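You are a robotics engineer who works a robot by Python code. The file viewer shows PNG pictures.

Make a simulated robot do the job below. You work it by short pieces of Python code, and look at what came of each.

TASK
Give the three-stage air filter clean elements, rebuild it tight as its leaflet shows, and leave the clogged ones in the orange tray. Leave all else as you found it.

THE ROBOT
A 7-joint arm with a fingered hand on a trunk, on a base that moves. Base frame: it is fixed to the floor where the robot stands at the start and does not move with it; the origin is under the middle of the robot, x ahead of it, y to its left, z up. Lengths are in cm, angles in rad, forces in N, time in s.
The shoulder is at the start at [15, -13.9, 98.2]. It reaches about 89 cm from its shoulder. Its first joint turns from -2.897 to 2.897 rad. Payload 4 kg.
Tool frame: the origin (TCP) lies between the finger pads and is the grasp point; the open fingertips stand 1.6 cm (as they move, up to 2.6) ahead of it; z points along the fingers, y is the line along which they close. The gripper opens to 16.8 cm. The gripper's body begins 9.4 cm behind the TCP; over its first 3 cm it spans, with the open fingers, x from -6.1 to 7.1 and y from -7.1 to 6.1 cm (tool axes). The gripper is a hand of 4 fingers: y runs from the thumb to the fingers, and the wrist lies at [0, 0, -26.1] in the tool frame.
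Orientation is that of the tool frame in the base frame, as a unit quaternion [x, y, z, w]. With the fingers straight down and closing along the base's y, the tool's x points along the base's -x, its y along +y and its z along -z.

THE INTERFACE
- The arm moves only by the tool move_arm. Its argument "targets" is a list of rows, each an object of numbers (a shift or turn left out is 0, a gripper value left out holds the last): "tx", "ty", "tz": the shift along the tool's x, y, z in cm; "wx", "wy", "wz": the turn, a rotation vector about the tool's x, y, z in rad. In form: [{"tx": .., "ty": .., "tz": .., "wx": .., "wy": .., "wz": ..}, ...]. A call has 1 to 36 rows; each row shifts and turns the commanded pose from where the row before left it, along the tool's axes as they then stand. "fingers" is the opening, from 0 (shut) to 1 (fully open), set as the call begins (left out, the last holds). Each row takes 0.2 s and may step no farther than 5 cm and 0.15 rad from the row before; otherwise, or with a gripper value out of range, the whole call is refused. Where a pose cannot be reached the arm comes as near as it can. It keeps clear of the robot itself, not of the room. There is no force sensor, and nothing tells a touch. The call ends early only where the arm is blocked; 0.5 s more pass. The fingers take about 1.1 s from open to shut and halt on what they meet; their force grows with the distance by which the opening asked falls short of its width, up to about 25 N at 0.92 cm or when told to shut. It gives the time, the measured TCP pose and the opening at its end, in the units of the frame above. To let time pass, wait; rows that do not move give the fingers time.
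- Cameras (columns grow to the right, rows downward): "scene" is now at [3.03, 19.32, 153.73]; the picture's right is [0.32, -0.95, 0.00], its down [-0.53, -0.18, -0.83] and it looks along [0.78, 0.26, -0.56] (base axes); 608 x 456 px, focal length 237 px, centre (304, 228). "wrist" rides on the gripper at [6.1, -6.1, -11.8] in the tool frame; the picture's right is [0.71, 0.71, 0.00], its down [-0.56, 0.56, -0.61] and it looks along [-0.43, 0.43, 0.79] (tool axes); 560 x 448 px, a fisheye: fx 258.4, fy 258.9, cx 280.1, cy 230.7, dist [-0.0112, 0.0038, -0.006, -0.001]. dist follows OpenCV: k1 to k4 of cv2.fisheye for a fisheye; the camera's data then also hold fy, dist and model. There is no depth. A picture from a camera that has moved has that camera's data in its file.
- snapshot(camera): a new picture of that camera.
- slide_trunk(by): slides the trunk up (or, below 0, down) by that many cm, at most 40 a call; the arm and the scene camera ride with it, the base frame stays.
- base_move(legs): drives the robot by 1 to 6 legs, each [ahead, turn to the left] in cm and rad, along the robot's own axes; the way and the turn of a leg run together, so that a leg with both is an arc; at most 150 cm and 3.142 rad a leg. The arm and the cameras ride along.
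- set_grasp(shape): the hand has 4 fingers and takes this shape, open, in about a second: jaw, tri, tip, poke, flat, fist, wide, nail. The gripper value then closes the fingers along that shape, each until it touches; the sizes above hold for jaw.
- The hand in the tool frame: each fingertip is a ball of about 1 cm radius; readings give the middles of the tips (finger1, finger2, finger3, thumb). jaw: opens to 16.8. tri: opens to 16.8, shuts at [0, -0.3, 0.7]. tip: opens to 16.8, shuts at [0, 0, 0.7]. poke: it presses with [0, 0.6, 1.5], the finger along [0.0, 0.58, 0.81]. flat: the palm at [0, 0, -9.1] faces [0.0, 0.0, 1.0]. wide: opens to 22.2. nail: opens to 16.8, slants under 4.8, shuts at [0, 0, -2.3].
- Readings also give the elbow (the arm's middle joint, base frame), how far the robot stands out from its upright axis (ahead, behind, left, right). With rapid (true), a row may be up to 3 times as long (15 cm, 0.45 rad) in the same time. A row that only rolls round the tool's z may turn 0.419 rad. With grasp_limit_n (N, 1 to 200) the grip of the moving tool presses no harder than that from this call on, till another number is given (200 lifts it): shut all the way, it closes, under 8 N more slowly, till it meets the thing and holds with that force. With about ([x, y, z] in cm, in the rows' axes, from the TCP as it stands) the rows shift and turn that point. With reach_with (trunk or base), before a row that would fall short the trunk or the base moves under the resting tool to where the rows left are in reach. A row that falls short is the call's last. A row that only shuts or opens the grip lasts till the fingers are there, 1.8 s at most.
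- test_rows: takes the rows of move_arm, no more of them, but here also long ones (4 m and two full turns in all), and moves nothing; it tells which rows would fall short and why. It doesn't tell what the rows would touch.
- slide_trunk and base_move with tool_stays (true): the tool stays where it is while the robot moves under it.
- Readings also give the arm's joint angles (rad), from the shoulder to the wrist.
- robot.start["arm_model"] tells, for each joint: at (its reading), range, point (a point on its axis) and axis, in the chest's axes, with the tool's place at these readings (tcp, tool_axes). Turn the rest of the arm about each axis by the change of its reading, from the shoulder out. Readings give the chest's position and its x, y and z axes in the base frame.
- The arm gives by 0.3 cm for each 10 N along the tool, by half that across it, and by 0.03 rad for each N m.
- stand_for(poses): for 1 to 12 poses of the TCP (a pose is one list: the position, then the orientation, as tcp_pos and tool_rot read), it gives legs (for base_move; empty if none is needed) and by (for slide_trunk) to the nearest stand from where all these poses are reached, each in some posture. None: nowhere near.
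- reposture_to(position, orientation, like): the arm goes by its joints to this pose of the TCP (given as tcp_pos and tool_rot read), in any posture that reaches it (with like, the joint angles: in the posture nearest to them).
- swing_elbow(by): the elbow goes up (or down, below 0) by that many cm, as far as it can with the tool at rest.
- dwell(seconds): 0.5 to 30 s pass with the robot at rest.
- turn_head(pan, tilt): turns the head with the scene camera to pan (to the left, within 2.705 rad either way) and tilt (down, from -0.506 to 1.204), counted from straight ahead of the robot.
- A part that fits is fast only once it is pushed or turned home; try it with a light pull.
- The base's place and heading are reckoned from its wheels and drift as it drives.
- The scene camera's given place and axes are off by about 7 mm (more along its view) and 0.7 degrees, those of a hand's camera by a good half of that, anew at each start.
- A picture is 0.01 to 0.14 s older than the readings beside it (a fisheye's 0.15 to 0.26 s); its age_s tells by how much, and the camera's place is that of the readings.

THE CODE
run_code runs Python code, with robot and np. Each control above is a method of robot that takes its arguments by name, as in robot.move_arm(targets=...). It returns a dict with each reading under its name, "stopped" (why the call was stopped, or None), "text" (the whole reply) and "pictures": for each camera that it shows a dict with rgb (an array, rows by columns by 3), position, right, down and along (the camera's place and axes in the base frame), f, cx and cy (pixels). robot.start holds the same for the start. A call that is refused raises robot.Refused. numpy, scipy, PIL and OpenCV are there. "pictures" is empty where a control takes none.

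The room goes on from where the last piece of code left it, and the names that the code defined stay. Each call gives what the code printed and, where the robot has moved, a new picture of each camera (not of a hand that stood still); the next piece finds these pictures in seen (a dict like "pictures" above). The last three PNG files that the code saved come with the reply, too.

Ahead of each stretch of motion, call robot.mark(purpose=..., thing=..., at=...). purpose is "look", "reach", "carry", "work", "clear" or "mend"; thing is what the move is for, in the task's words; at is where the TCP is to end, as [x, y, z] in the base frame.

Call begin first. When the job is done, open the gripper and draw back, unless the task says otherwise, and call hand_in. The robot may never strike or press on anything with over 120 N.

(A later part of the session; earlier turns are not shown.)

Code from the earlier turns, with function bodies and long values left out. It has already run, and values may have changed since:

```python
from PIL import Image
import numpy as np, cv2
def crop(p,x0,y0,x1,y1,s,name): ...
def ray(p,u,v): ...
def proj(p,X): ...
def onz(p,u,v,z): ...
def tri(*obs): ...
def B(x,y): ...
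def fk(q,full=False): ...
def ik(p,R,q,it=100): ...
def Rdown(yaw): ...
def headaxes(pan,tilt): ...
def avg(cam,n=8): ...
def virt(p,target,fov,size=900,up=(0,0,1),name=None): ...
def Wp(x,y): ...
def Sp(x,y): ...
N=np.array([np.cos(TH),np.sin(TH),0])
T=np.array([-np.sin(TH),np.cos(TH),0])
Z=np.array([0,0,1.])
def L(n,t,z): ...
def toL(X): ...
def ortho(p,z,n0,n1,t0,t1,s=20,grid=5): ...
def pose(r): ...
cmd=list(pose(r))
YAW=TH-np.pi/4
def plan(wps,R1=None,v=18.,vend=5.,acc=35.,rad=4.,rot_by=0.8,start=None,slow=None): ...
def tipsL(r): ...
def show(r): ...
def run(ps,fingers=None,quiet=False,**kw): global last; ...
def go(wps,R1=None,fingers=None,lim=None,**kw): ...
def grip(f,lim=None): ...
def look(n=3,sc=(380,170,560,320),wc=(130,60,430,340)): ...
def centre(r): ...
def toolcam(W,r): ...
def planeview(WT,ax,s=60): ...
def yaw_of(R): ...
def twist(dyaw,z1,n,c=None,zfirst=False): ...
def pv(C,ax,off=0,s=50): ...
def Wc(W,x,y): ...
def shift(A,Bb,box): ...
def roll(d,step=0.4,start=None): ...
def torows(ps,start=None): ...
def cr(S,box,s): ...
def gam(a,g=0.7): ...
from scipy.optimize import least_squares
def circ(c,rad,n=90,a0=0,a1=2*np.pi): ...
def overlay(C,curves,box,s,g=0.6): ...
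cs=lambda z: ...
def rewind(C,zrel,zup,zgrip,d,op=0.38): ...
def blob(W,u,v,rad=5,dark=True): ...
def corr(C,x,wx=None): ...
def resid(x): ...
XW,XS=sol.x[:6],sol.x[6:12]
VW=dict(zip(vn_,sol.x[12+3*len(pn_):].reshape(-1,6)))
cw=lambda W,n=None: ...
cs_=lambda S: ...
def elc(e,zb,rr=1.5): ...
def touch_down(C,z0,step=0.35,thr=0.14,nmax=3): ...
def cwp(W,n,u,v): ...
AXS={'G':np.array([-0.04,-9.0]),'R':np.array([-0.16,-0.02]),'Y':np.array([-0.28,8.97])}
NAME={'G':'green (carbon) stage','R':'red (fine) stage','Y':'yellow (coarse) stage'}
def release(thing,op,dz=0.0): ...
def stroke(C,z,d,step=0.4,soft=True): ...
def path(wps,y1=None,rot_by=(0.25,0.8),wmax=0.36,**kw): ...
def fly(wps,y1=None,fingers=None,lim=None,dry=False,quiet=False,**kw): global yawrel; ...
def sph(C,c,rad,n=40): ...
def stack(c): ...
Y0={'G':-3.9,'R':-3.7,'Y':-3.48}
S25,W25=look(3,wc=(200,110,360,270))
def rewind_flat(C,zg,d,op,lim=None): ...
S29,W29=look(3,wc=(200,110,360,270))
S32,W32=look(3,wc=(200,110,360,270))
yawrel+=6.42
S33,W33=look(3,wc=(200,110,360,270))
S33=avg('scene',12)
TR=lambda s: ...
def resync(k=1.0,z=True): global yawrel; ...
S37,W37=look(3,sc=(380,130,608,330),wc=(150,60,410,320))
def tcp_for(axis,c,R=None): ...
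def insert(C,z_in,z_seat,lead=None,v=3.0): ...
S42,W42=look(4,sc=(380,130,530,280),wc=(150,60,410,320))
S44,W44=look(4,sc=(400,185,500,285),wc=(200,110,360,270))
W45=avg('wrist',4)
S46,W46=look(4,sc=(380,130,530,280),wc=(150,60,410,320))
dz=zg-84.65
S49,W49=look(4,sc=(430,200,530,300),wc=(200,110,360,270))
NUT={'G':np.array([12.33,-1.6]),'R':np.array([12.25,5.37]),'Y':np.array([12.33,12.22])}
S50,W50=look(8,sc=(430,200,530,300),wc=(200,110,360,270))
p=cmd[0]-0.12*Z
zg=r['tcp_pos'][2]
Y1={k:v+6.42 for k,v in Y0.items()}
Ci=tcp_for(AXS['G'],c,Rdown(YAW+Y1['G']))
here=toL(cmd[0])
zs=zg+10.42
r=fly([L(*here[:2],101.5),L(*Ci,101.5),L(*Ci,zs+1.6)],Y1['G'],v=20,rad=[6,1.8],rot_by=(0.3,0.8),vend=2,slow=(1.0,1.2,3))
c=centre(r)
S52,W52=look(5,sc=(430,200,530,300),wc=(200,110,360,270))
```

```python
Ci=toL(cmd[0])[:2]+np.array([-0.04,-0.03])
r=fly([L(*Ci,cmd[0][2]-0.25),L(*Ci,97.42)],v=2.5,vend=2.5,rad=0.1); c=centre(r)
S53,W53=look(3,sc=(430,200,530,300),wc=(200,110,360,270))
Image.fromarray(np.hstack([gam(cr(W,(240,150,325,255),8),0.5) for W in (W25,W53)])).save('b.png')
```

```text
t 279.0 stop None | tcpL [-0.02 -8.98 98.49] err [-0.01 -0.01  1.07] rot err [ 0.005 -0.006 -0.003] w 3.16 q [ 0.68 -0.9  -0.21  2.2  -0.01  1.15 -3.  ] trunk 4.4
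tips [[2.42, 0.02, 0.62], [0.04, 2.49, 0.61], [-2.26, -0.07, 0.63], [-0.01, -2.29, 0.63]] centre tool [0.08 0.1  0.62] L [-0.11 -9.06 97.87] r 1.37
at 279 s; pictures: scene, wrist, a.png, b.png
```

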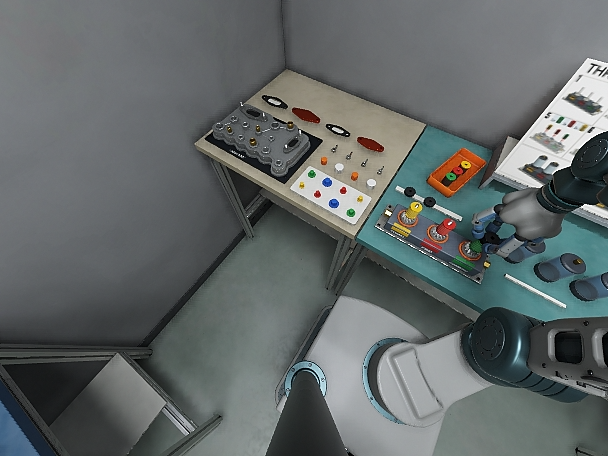

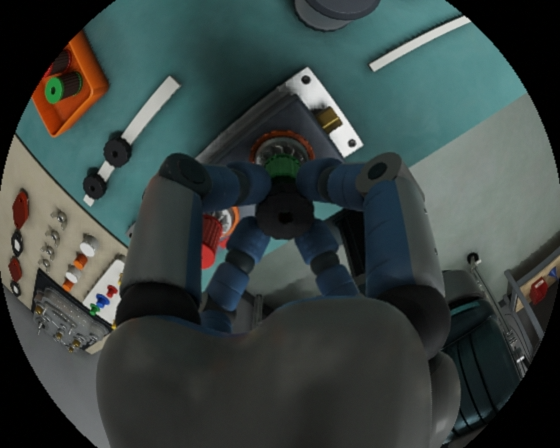

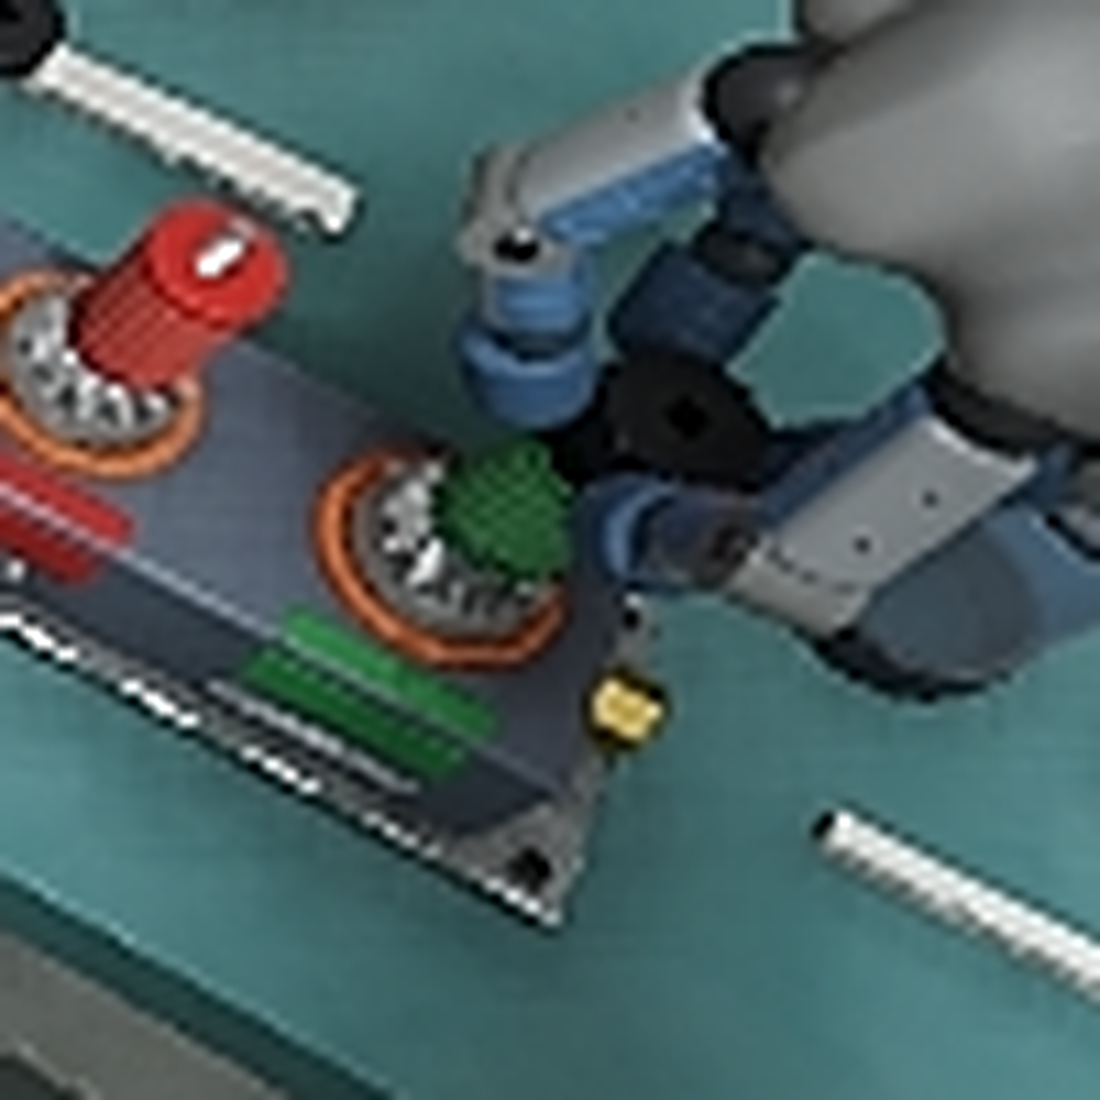

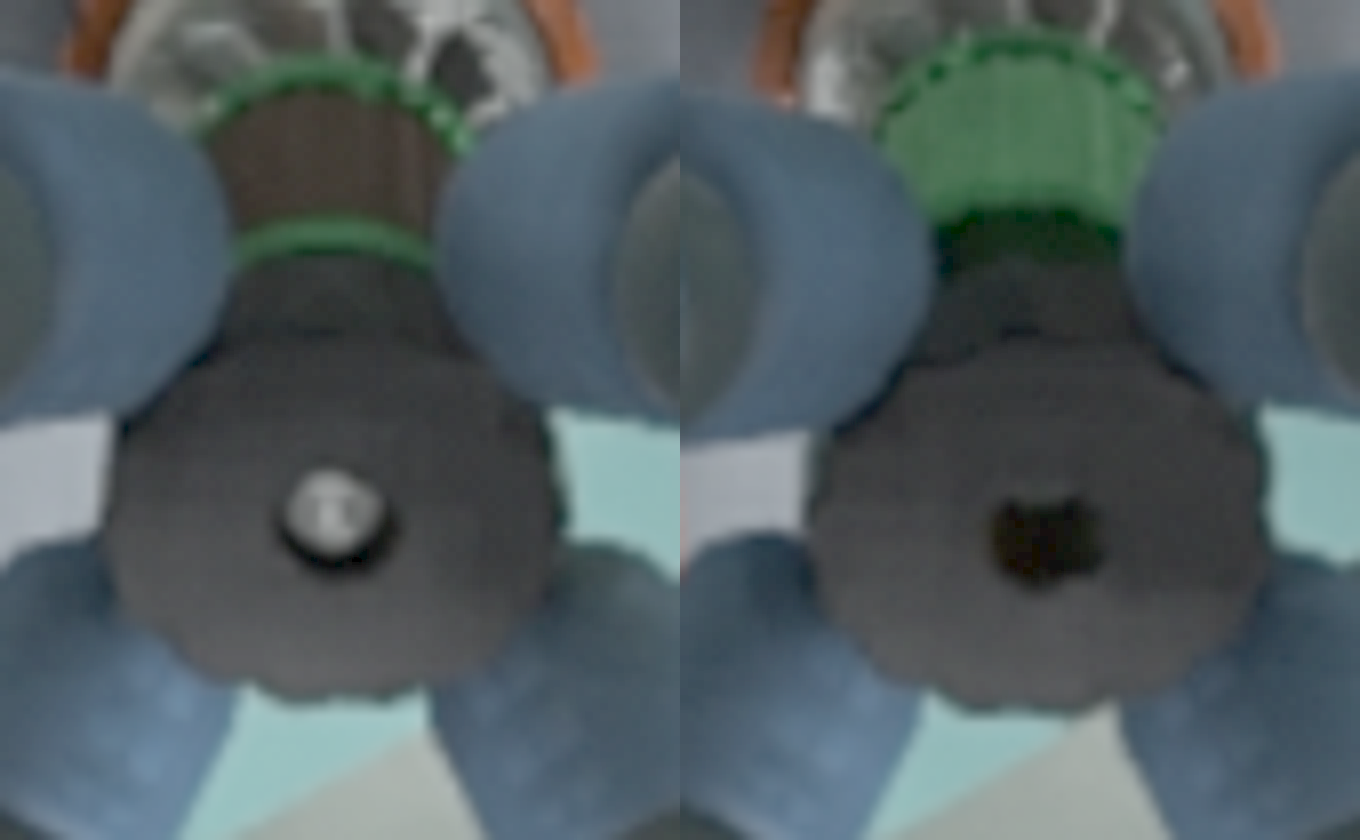

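```python
import inspect
S=avg('scene',6); W=avg('wrist',6)
Image.fromarray(cr(W,(240,150,325,255),8)).save('a.png')
Image.fromarray(cr(W,(100,40,460,400),3)).save('b.png')
Image.fromarray(cr(S,(380,130,608,330),5)).save('c.png')
```

```text
at 279 s; pictures: a.png, b.png, c.png
```

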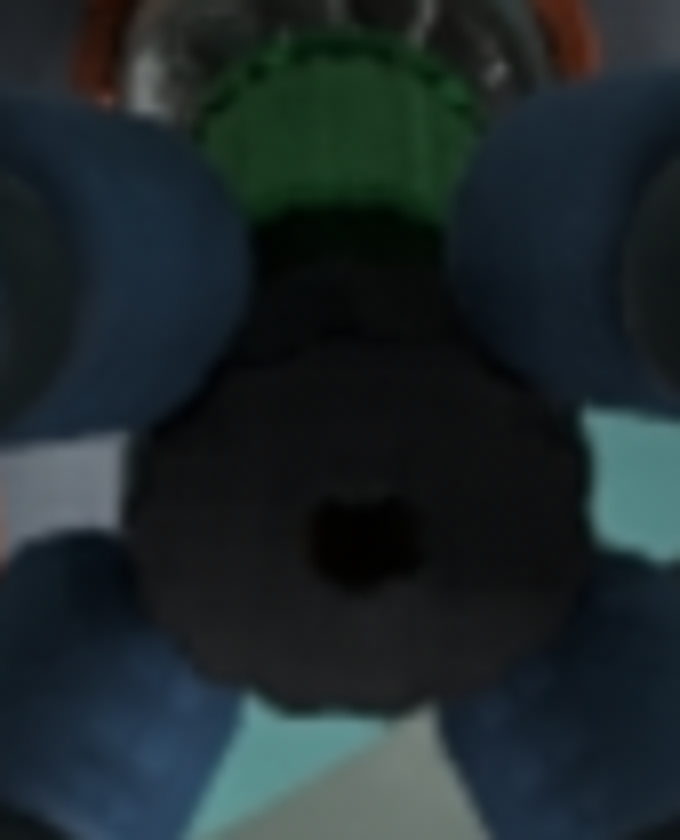

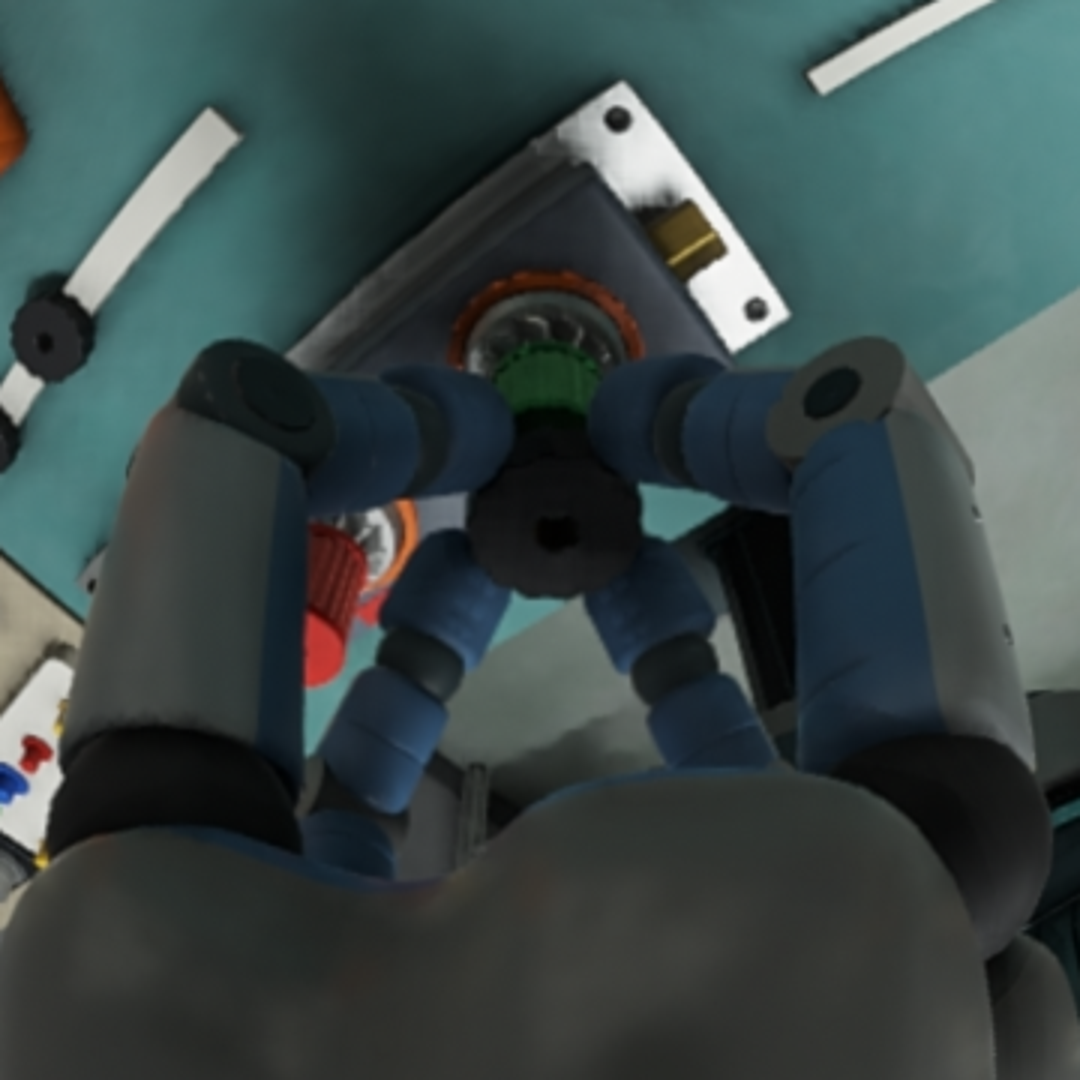

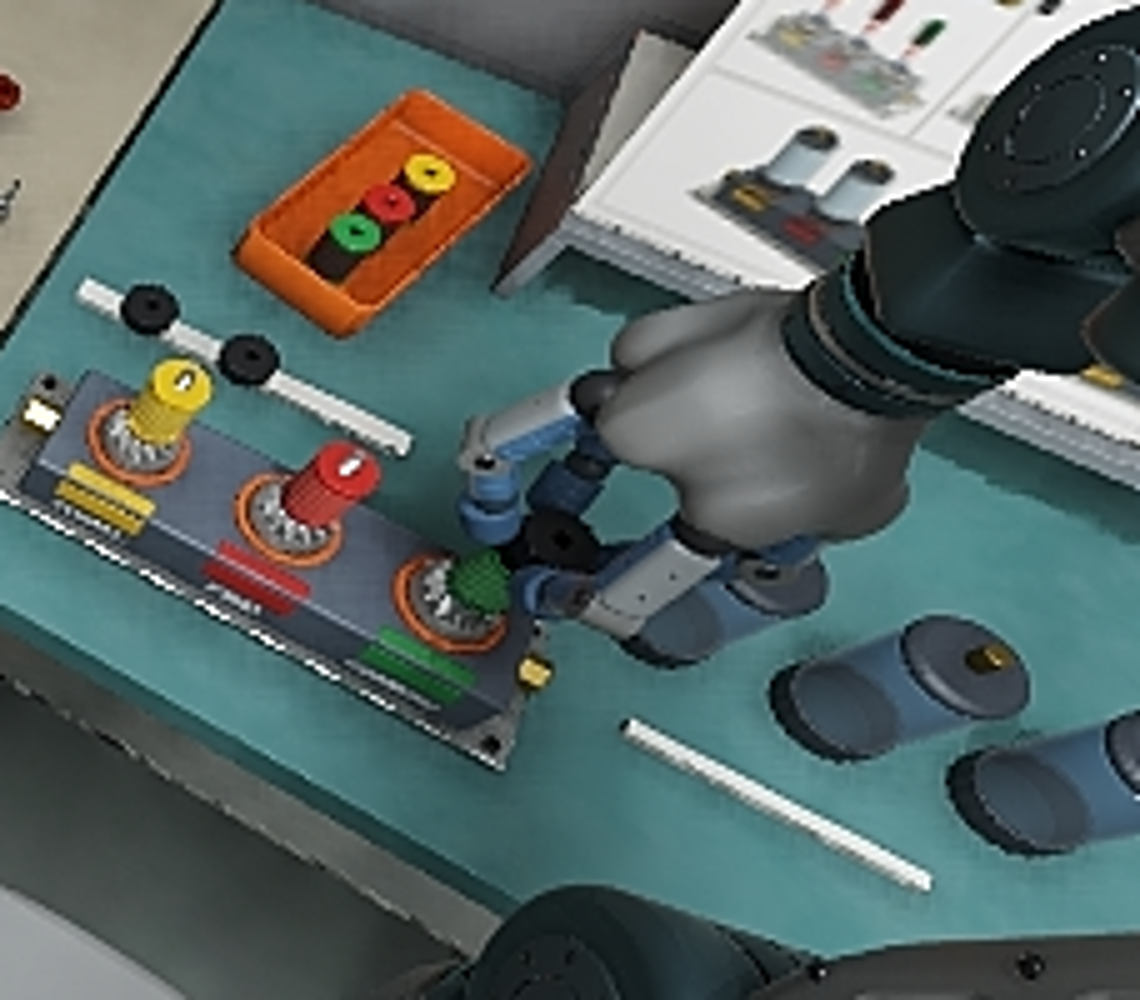

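```python
Wc=W
A=gam(cr(W25,(235,120,330,255),7),0.5); B=gam(cr(Wc,(235,120,330,255),7),0.5)
Image.fromarray(np.hstack([A,B])).save('a.png')
for nm,X in (('W25',W25),('now',Wc)):
    print(nm,toL(np.array(X['position'])),np.round(X['right'],3),np.round([np.dot(X['right'],N),np.dot(X['right'],T)],3))
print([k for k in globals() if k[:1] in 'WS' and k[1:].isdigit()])
print(XW, VW.keys() if hasattr(VW,'keys') else len(VW))
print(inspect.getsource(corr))
```

```text
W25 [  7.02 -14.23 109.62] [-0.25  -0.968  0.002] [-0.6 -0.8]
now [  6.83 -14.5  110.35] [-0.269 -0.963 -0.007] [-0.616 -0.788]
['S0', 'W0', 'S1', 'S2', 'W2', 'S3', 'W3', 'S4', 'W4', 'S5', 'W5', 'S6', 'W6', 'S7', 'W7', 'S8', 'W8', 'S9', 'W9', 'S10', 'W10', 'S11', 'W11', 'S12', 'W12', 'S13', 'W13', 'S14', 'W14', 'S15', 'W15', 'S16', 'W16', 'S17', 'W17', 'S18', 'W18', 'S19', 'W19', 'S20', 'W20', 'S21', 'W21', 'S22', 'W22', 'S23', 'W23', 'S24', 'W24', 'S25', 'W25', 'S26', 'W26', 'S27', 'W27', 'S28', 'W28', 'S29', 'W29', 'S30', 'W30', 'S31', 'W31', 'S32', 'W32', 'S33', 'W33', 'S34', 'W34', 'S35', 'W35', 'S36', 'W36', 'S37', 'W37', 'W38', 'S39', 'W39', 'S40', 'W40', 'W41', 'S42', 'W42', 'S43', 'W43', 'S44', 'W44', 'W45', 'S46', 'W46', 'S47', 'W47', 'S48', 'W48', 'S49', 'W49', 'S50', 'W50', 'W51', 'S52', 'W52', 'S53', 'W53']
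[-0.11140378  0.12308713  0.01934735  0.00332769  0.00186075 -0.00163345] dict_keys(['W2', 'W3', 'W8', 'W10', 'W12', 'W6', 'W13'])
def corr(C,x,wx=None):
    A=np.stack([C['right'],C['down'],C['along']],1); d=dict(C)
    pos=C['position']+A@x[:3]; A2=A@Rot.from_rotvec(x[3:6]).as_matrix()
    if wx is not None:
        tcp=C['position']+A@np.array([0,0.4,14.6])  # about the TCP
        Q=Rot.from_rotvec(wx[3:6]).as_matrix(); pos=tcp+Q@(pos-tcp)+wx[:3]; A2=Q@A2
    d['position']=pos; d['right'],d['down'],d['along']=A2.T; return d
at 279 s; pictures: a.png
```

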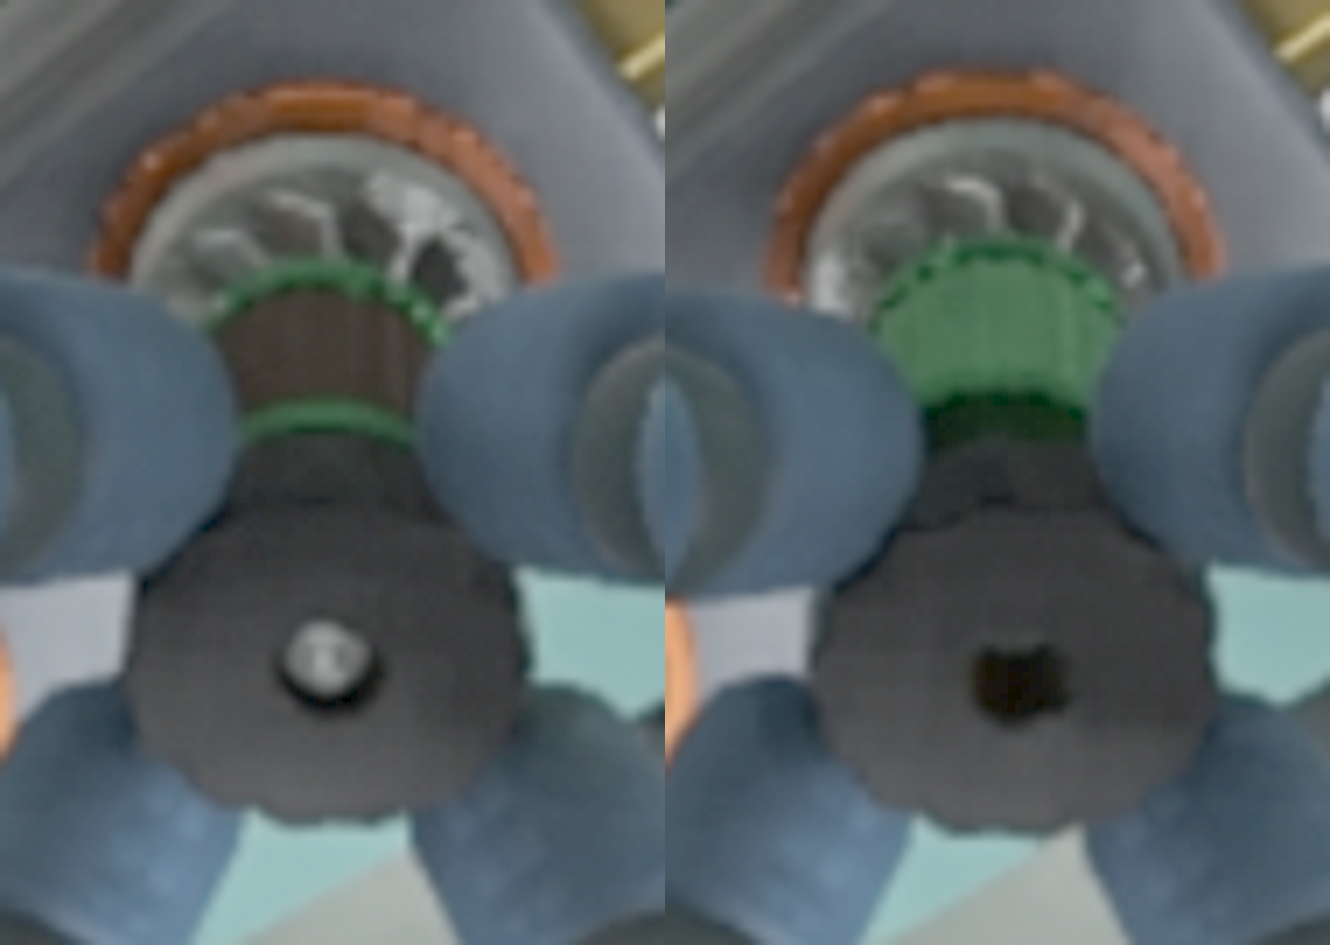

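```python
def px(u,v,off=0): return (235+(u-off)/7-0.5,120+v/7-0.5)
def fitc(C,pts,z=None,rad=None):
    def res(x):
        c=L(x[0],x[1],z if z is not None else x[2]); rr=rad if rad is not None else x[2]
        P=proj(C,circ(c,rr,720)); return [np.min(np.linalg.norm(P-p,axis=1)) for p in pts]
    s=least_squares(res,[0,-9,(1.5 if rad is None else 97)],diff_step=None,x_scale=1.0,method='trf',jac='3-point')
    return s.x.round(2),np.round(s.fun,1)
def bp(C,pts,z):
    X=np.array([toL(onz(C,u,v,z))[:2] for u,v in pts]); A=np.c_[2*X,np.ones(len(X))]; b=(X**2).sum(1)
    s=np.linalg.lstsq(A,b,rcond=None)[0]; return s[:2].round(2),np.sqrt(s[2]+s[0]**2+s[1]**2).round(2)
C0=cw(W25);C1=cw(Wc)
n0=[px(*p) for p in [(125,660),(137,590),(215,525),(330,498),(440,520),(515,585),(530,660),(490,750),(410,818),(320,825),(240,808),(165,740)]]
n1=[px(*p,665) for p in [(810,660),(830,600),(895,535),(1005,503),(1120,530),(1200,590),(1217,670),(1180,755),(1085,825),(1000,833),(915,815),(845,745)]]
o0=[px(*p) for p in [(90,265),(115,195),(170,125),(250,90),(320,78),(400,88),(480,130),(535,195),(558,275)]]
o1=[px(*p,665) for p in [(762,275),(775,200),(830,125),(920,77),(995,67),(1070,76),(1150,118),(1205,190),(1223,260)]]
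for z in (96.3,96.5): print('ref nut',z,bp(C0,n0,z))
for z in (97.2,97.4,97.6): print('now nut',z,bp(C1,n1,z))
for z in (89.2,89.6): print('ring',z,bp(C0,o0,z),bp(C1,o1,z))
print('stud ref',toL(onz(C0,*px(325,655),96.55)))
```

```text
ref nut 96.3 (array([-0.45, -8.67]), np.float64(1.81))
ref nut 96.5 (array([-0.34, -8.75]), np.float64(1.78))
now nut 97.2 (array([-0.46, -8.92]), np.float64(1.78))
now nut 97.4 (array([-0.35, -9.  ]), np.float64(1.76))
now nut 97.6 (array([-0.24, -9.08]), np.float64(1.73))
ring 89.2 (array([ 0.  , -8.98]), np.float64(2.88)) (array([ 0.03, -9.02]), np.float64(2.91))
ring 89.6 (array([ 0.14, -9.08]), np.float64(2.82)) (array([ 0.15, -9.12]), np.float64(2.86))
stud ref [-0.16 -8.83 96.55]
at 279 s; pictures: none, as the robot has not moved
```

```python
robot.mark(purpose='mend',thing='black nut of the green stage',at=L(0.10,-8.85,97.7).tolist())
R_=cmd[1]
r=run([(L(-0.01,-8.97,98.0),R_),(L(0.03,-8.93,98.5),R_),(L(0.10,-8.85,98.55),R_),(L(0.10,-8.85,98.35),R_),(L(0.10,-8.85,98.05),R_)])
c=centre(r)
W=avg('wrist',4)
Image.fromarray(np.hstack([A,gam(cr(W,(235,120,330,255),7),0.5)])).save('a.png')
```

```text
t 280.3 stop None | tcpL [ 0.16 -8.76 98.08] err [0.06 0.09 0.03] rot err [ 0.003  0.002 -0.003] w 3.13 q [ 0.67 -0.9  -0.2   2.2  -0.01  1.15 -3.  ] trunk 4.4
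tips [[2.42, 0.02, 0.62], [0.04, 2.49, 0.61], [-2.43, -0.02, 0.71], [0.04, -2.33, 0.55]] centre tool [-0.01  0.08  0.62] L [ 0.08 -8.77 97.46] r 1.42
at 280 s; pictures: scene, wrist, a.png
```

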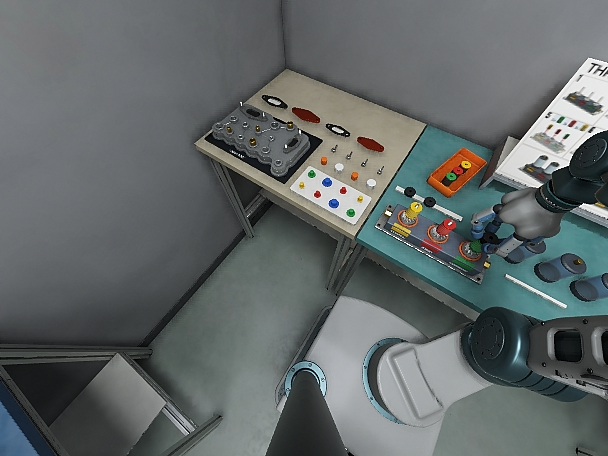

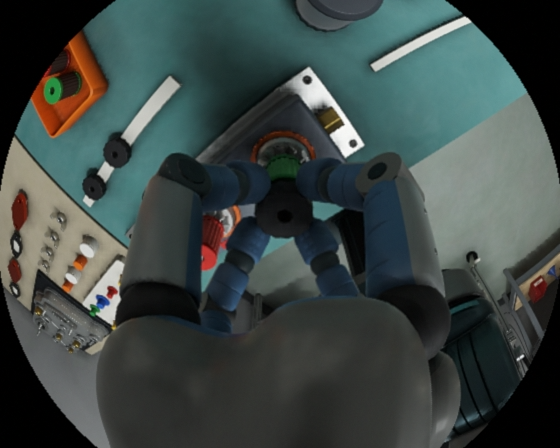

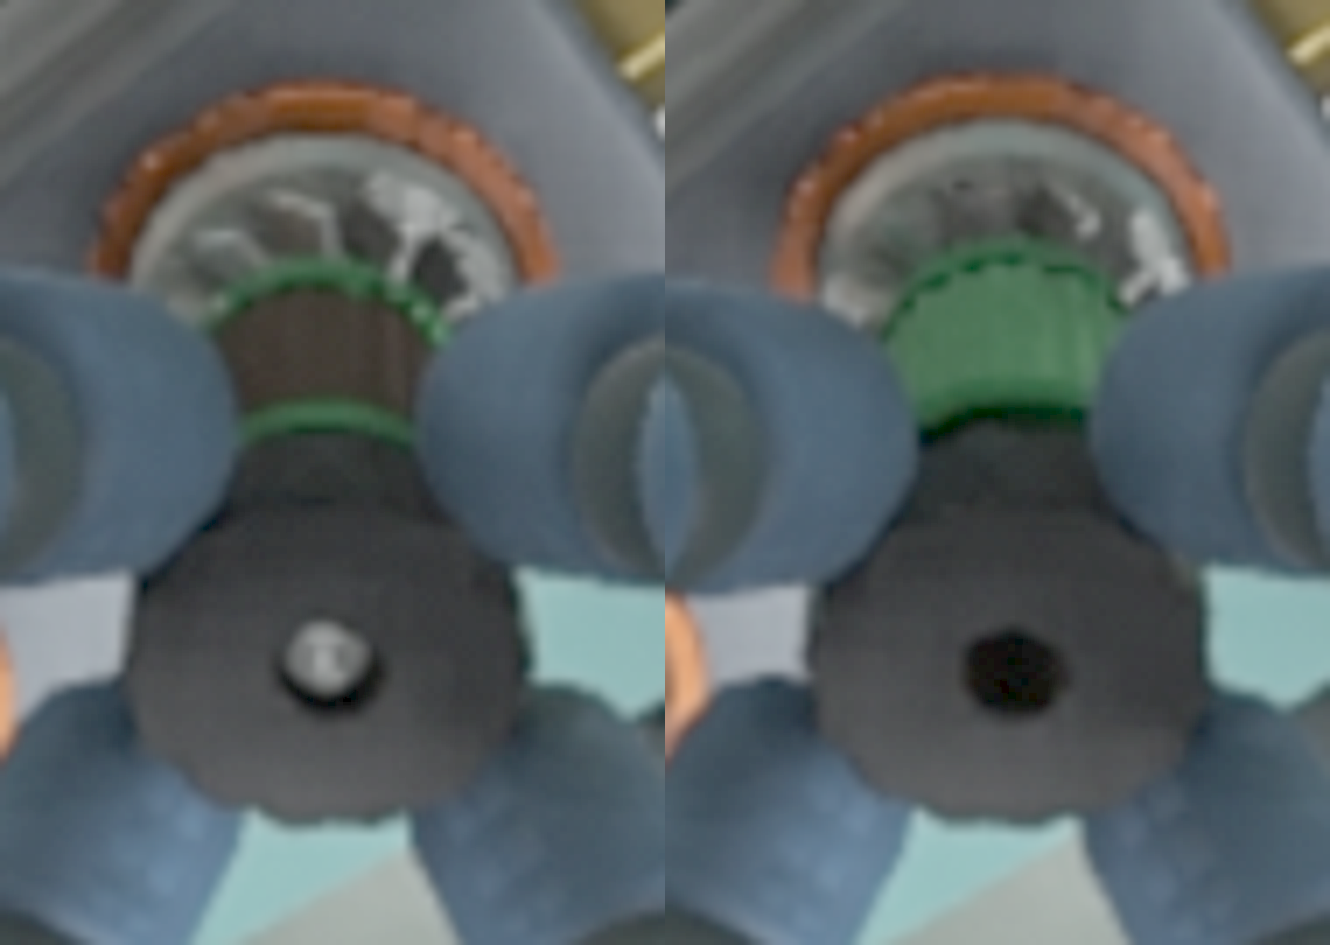

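```python
robot.mark(purpose='carry',thing='black nut of the green stage',at=L(0.05,-8.92,97.45).tolist())
r=run([(L(0.07,-8.89,97.75),R_),(L(0.05,-8.92,97.45),R_)])
c=centre(r)
W=avg('wrist',4)
Image.fromarray(np.hstack([A,gam(cr(W,(235,120,330,255),7),0.5)])).save('a.png')
```

```text
t 280.9 stop None | tcpL [ 0.03 -8.8  97.75] err [-0.02  0.12  0.3 ] rot err [ 0.003  0.002 -0.   ] w 3.13 q [ 0.67 -0.9  -0.2   2.21 -0.01  1.13 -3.  ] trunk 4.4
tips [[2.42, 0.02, 0.62], [0.04, 2.49, 0.61], [-2.43, -0.02, 0.71], [0.04, -2.33, 0.55]] centre tool [-0.01  0.08  0.62] L [-0.05 -8.8  97.13] r 1.42
at 281 s; pictures: scene, wrist, a.png
```

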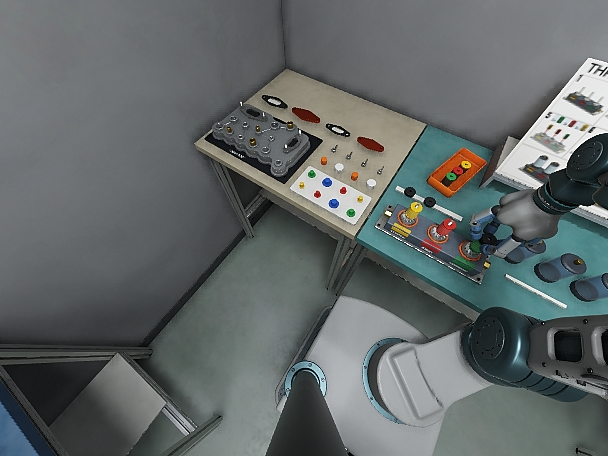

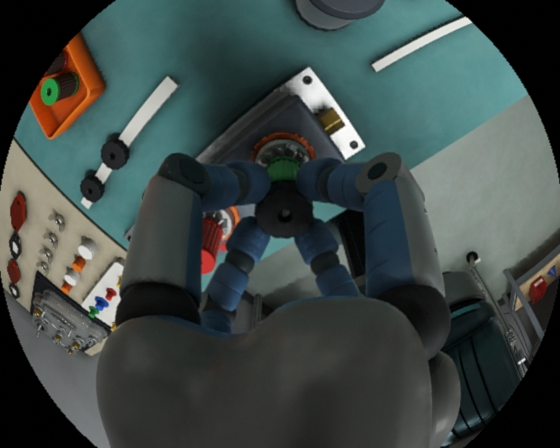

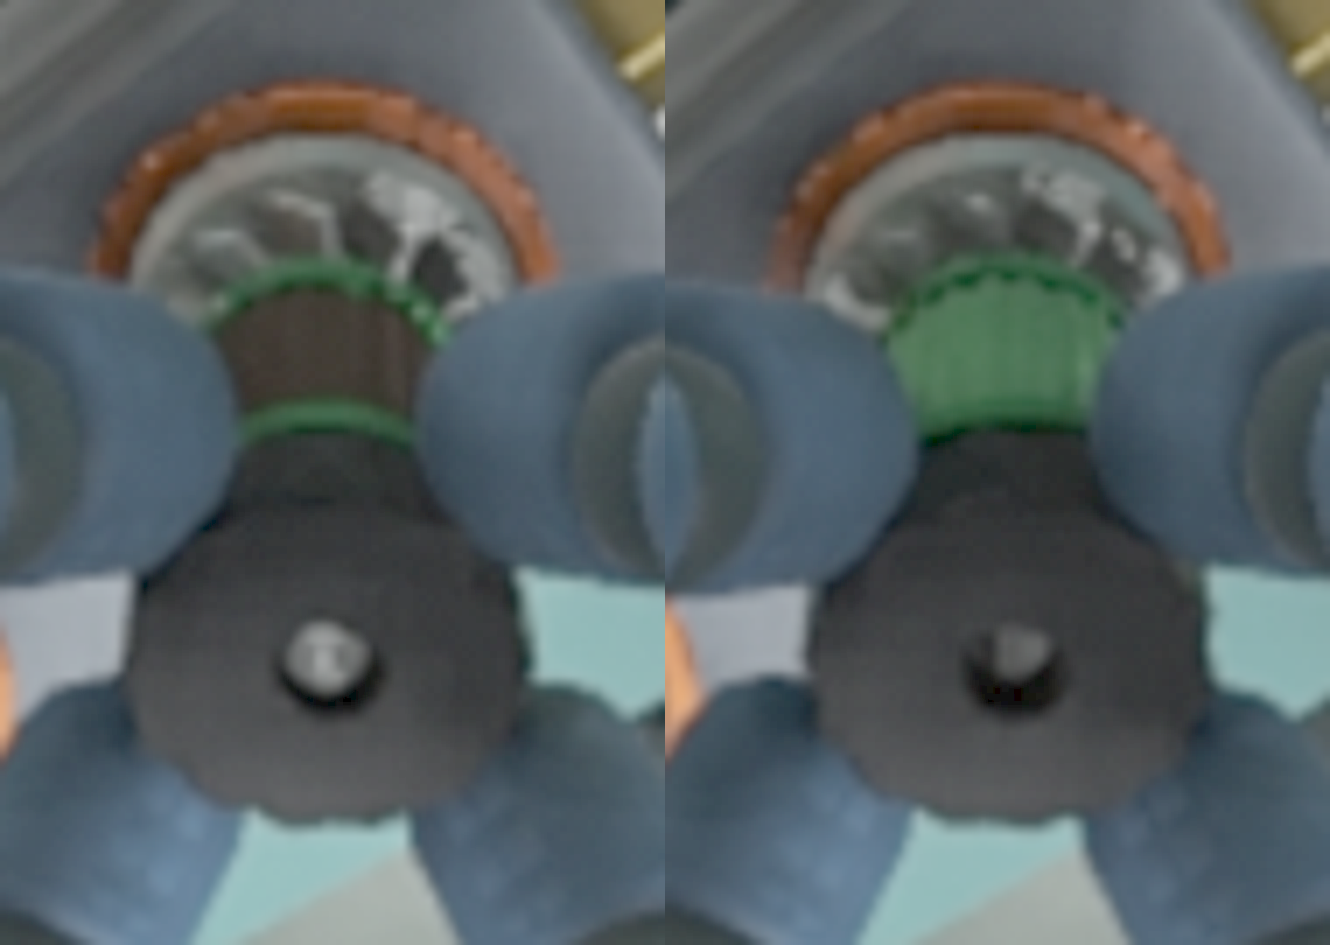

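```python
CG=(0.0,-8.95)
robot.mark(purpose='work',thing='black nut of the green stage',at=L(*CG,97.45).tolist())
r=stroke(CG,97.45,-6.38); yawrel-=6.38
c=centre(r)
W=avg('wrist',4)
Image.fromarray(np.hstack([A,gam(cr(W,(235,120,330,255),7),0.5)])).save('a.png')
```

```text
t 285.0 stop None | tcpL [ 0.12 -8.85 97.56] err [0.12 0.1  0.11] rot err [-0.001 -0.003  0.001] w 3.18 q [-0.29  0.68 -0.27  2.28 -0.    1.13  2.75] trunk 4.4
tips [[2.42, 0.02, 0.62], [0.04, 2.49, 0.61], [-2.43, -0.02, 0.71], [0.04, -2.33, 0.55]] centre tool [-0.01  0.08  0.62] L [ 0.04 -8.85 96.94] r 1.42
at 285 s; pictures: scene, wrist, a.png
```

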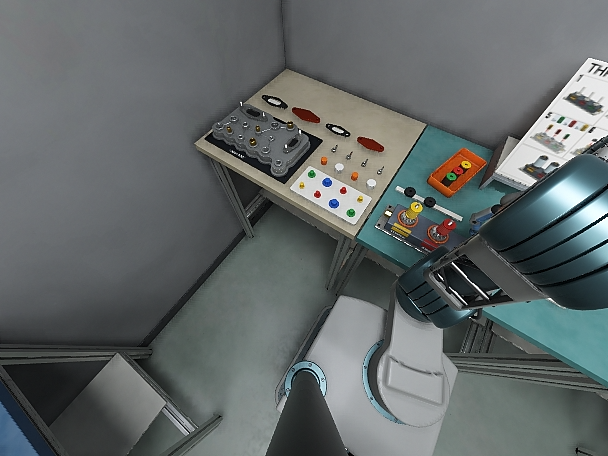

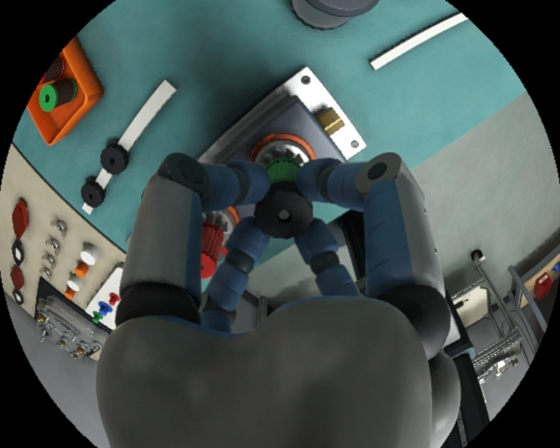

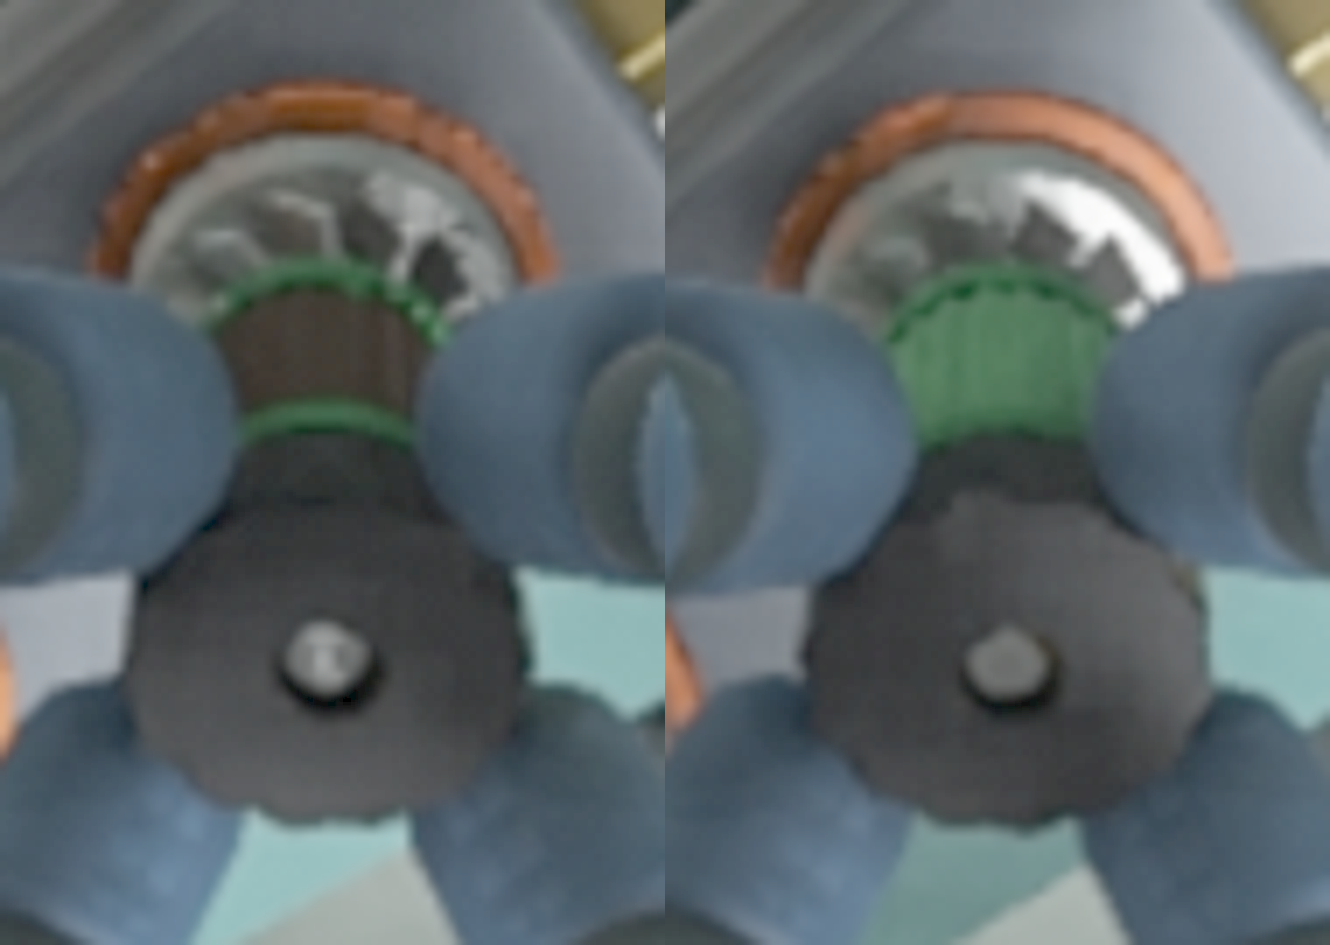

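```python
robot.mark(purpose='work',thing='black nut of the green stage',at=L(*CG,97.3).tolist())
r=rewind_flat(CG,97.4,+6.38,0.27,9); yawrel+=6.38
c=centre(r)
Wa=avg('wrist',3)
r=stroke(CG,97.3,-6.38); yawrel-=6.38
c=centre(r)
W=avg('wrist',4)
wb=(235,120,330,255)
Image.fromarray(np.hstack([gam(cr(Wa,wb,6),0.5),gam(cr(W,wb,6),0.5),gam(cr(W29,wb,6),0.5)])).save('a.png')
```

```text
t 290.9 stop None | tcpL [-0.14 -9.   97.39] err [-0.14 -0.05 -0.01] rot err [-0.002 -0.004 -0.   ] w 3.13 q [ 0.67 -0.9  -0.21  2.23  0.01  1.12 -3.01] trunk 4.4
tips [[2.52, 0.0, 0.6], [-0.02, 2.5, 0.62], [-2.54, -0.05, 0.72], [-0.04, -2.41, 0.62]] centre tool [-0.01  0.04  0.64] L [-0.18 -8.99 96.75] r 1.49
t 295.5 stop None | tcpL [ 0.05 -8.99 97.26] err [ 0.05 -0.04 -0.04] rot err [ 0.004 -0.002 -0.   ] w 3.06 q [-0.26  0.66 -0.28  2.29 -0.01  1.13  2.76] trunk 4.4
tips [[2.52, 0.0, 0.6], [-0.02, 2.5, 0.62], [-2.54, -0.05, 0.72], [0.04, -2.37, 0.75]] centre tool [-0.01  0.06  0.67] L [-0.01 -8.97 96.59] r 1.48
at 296 s; pictures: scene, wrist, a.png
```

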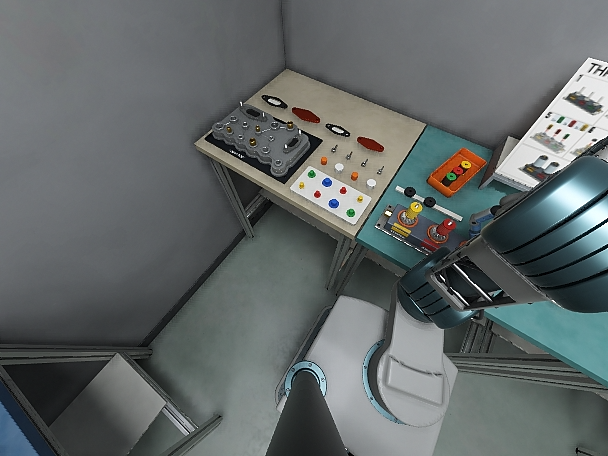

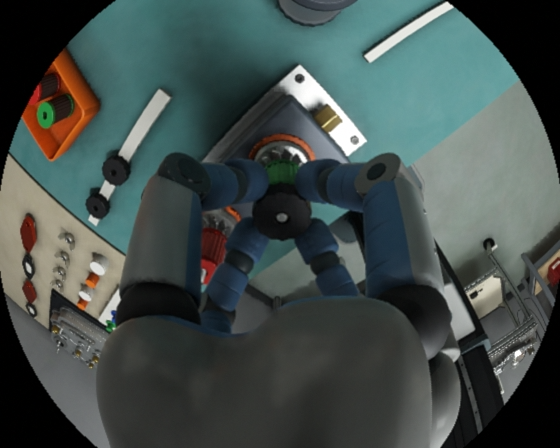

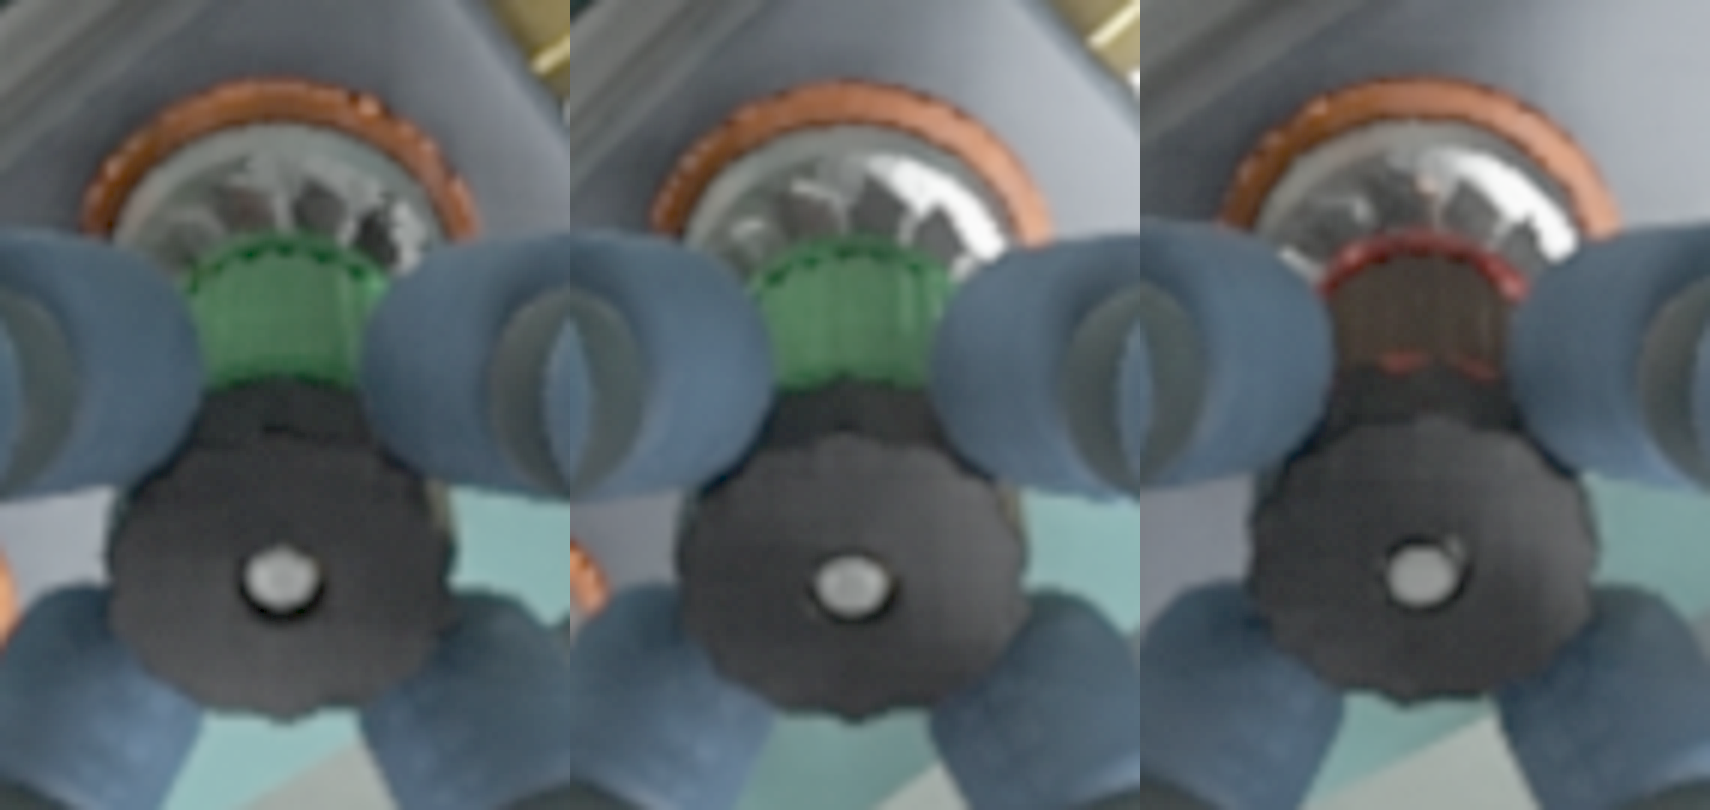

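```python
robot.mark(purpose='work',thing='black nut of the green stage',at=L(*CG,97.15).tolist())
r=rewind_flat(CG,97.25,+6.38,0.27,12); yawrel+=6.38
c=centre(r)
Wa=avg('wrist',3)
r=stroke(CG,97.17,-6.38); yawrel-=6.38
c=centre(r)
W=avg('wrist',4)
Image.fromarray(np.hstack([gam(cr(Wa,wb,6),0.5),gam(cr(W,wb,6),0.5),gam(cr(W32,wb,6),0.5)])).save('a.png')
```

```text
t 301.8 stop None | tcpL [ 0.08 -9.04 97.28] err [ 0.08 -0.09  0.03] rot err [ 0.001 -0.004  0.002] w 2.96 q [ 0.68 -0.91 -0.2   2.22  0.    1.12 -3.01] trunk 4.4
tips [[2.42, -0.02, 0.69], [0.04, 2.72, 0.64], [-2.52, 0.08, 0.65], [0.03, -2.37, 0.71]] centre tool [-0.05  0.18  0.67] L [-0.1  -9.02 96.61] r 1.51
t 305.9 stop None | tcpL [ 0.1  -8.88 97.49] err [0.1  0.07 0.32] rot err [ 0.002 -0.011 -0.005] w 2.91 q [-0.28  0.69 -0.27  2.28 -0.01  1.13  2.76] trunk 4.4
tips [[2.12, 0.01, 0.49], [0.02, 2.34, 0.56], [-2.22, -0.05, 0.54], [-0.02, -1.85, 0.53]] centre tool [-0.05  0.24  0.53] L [-0.13 -8.83 96.96] r 1.14
at 306 s; pictures: scene, wrist, a.png
```

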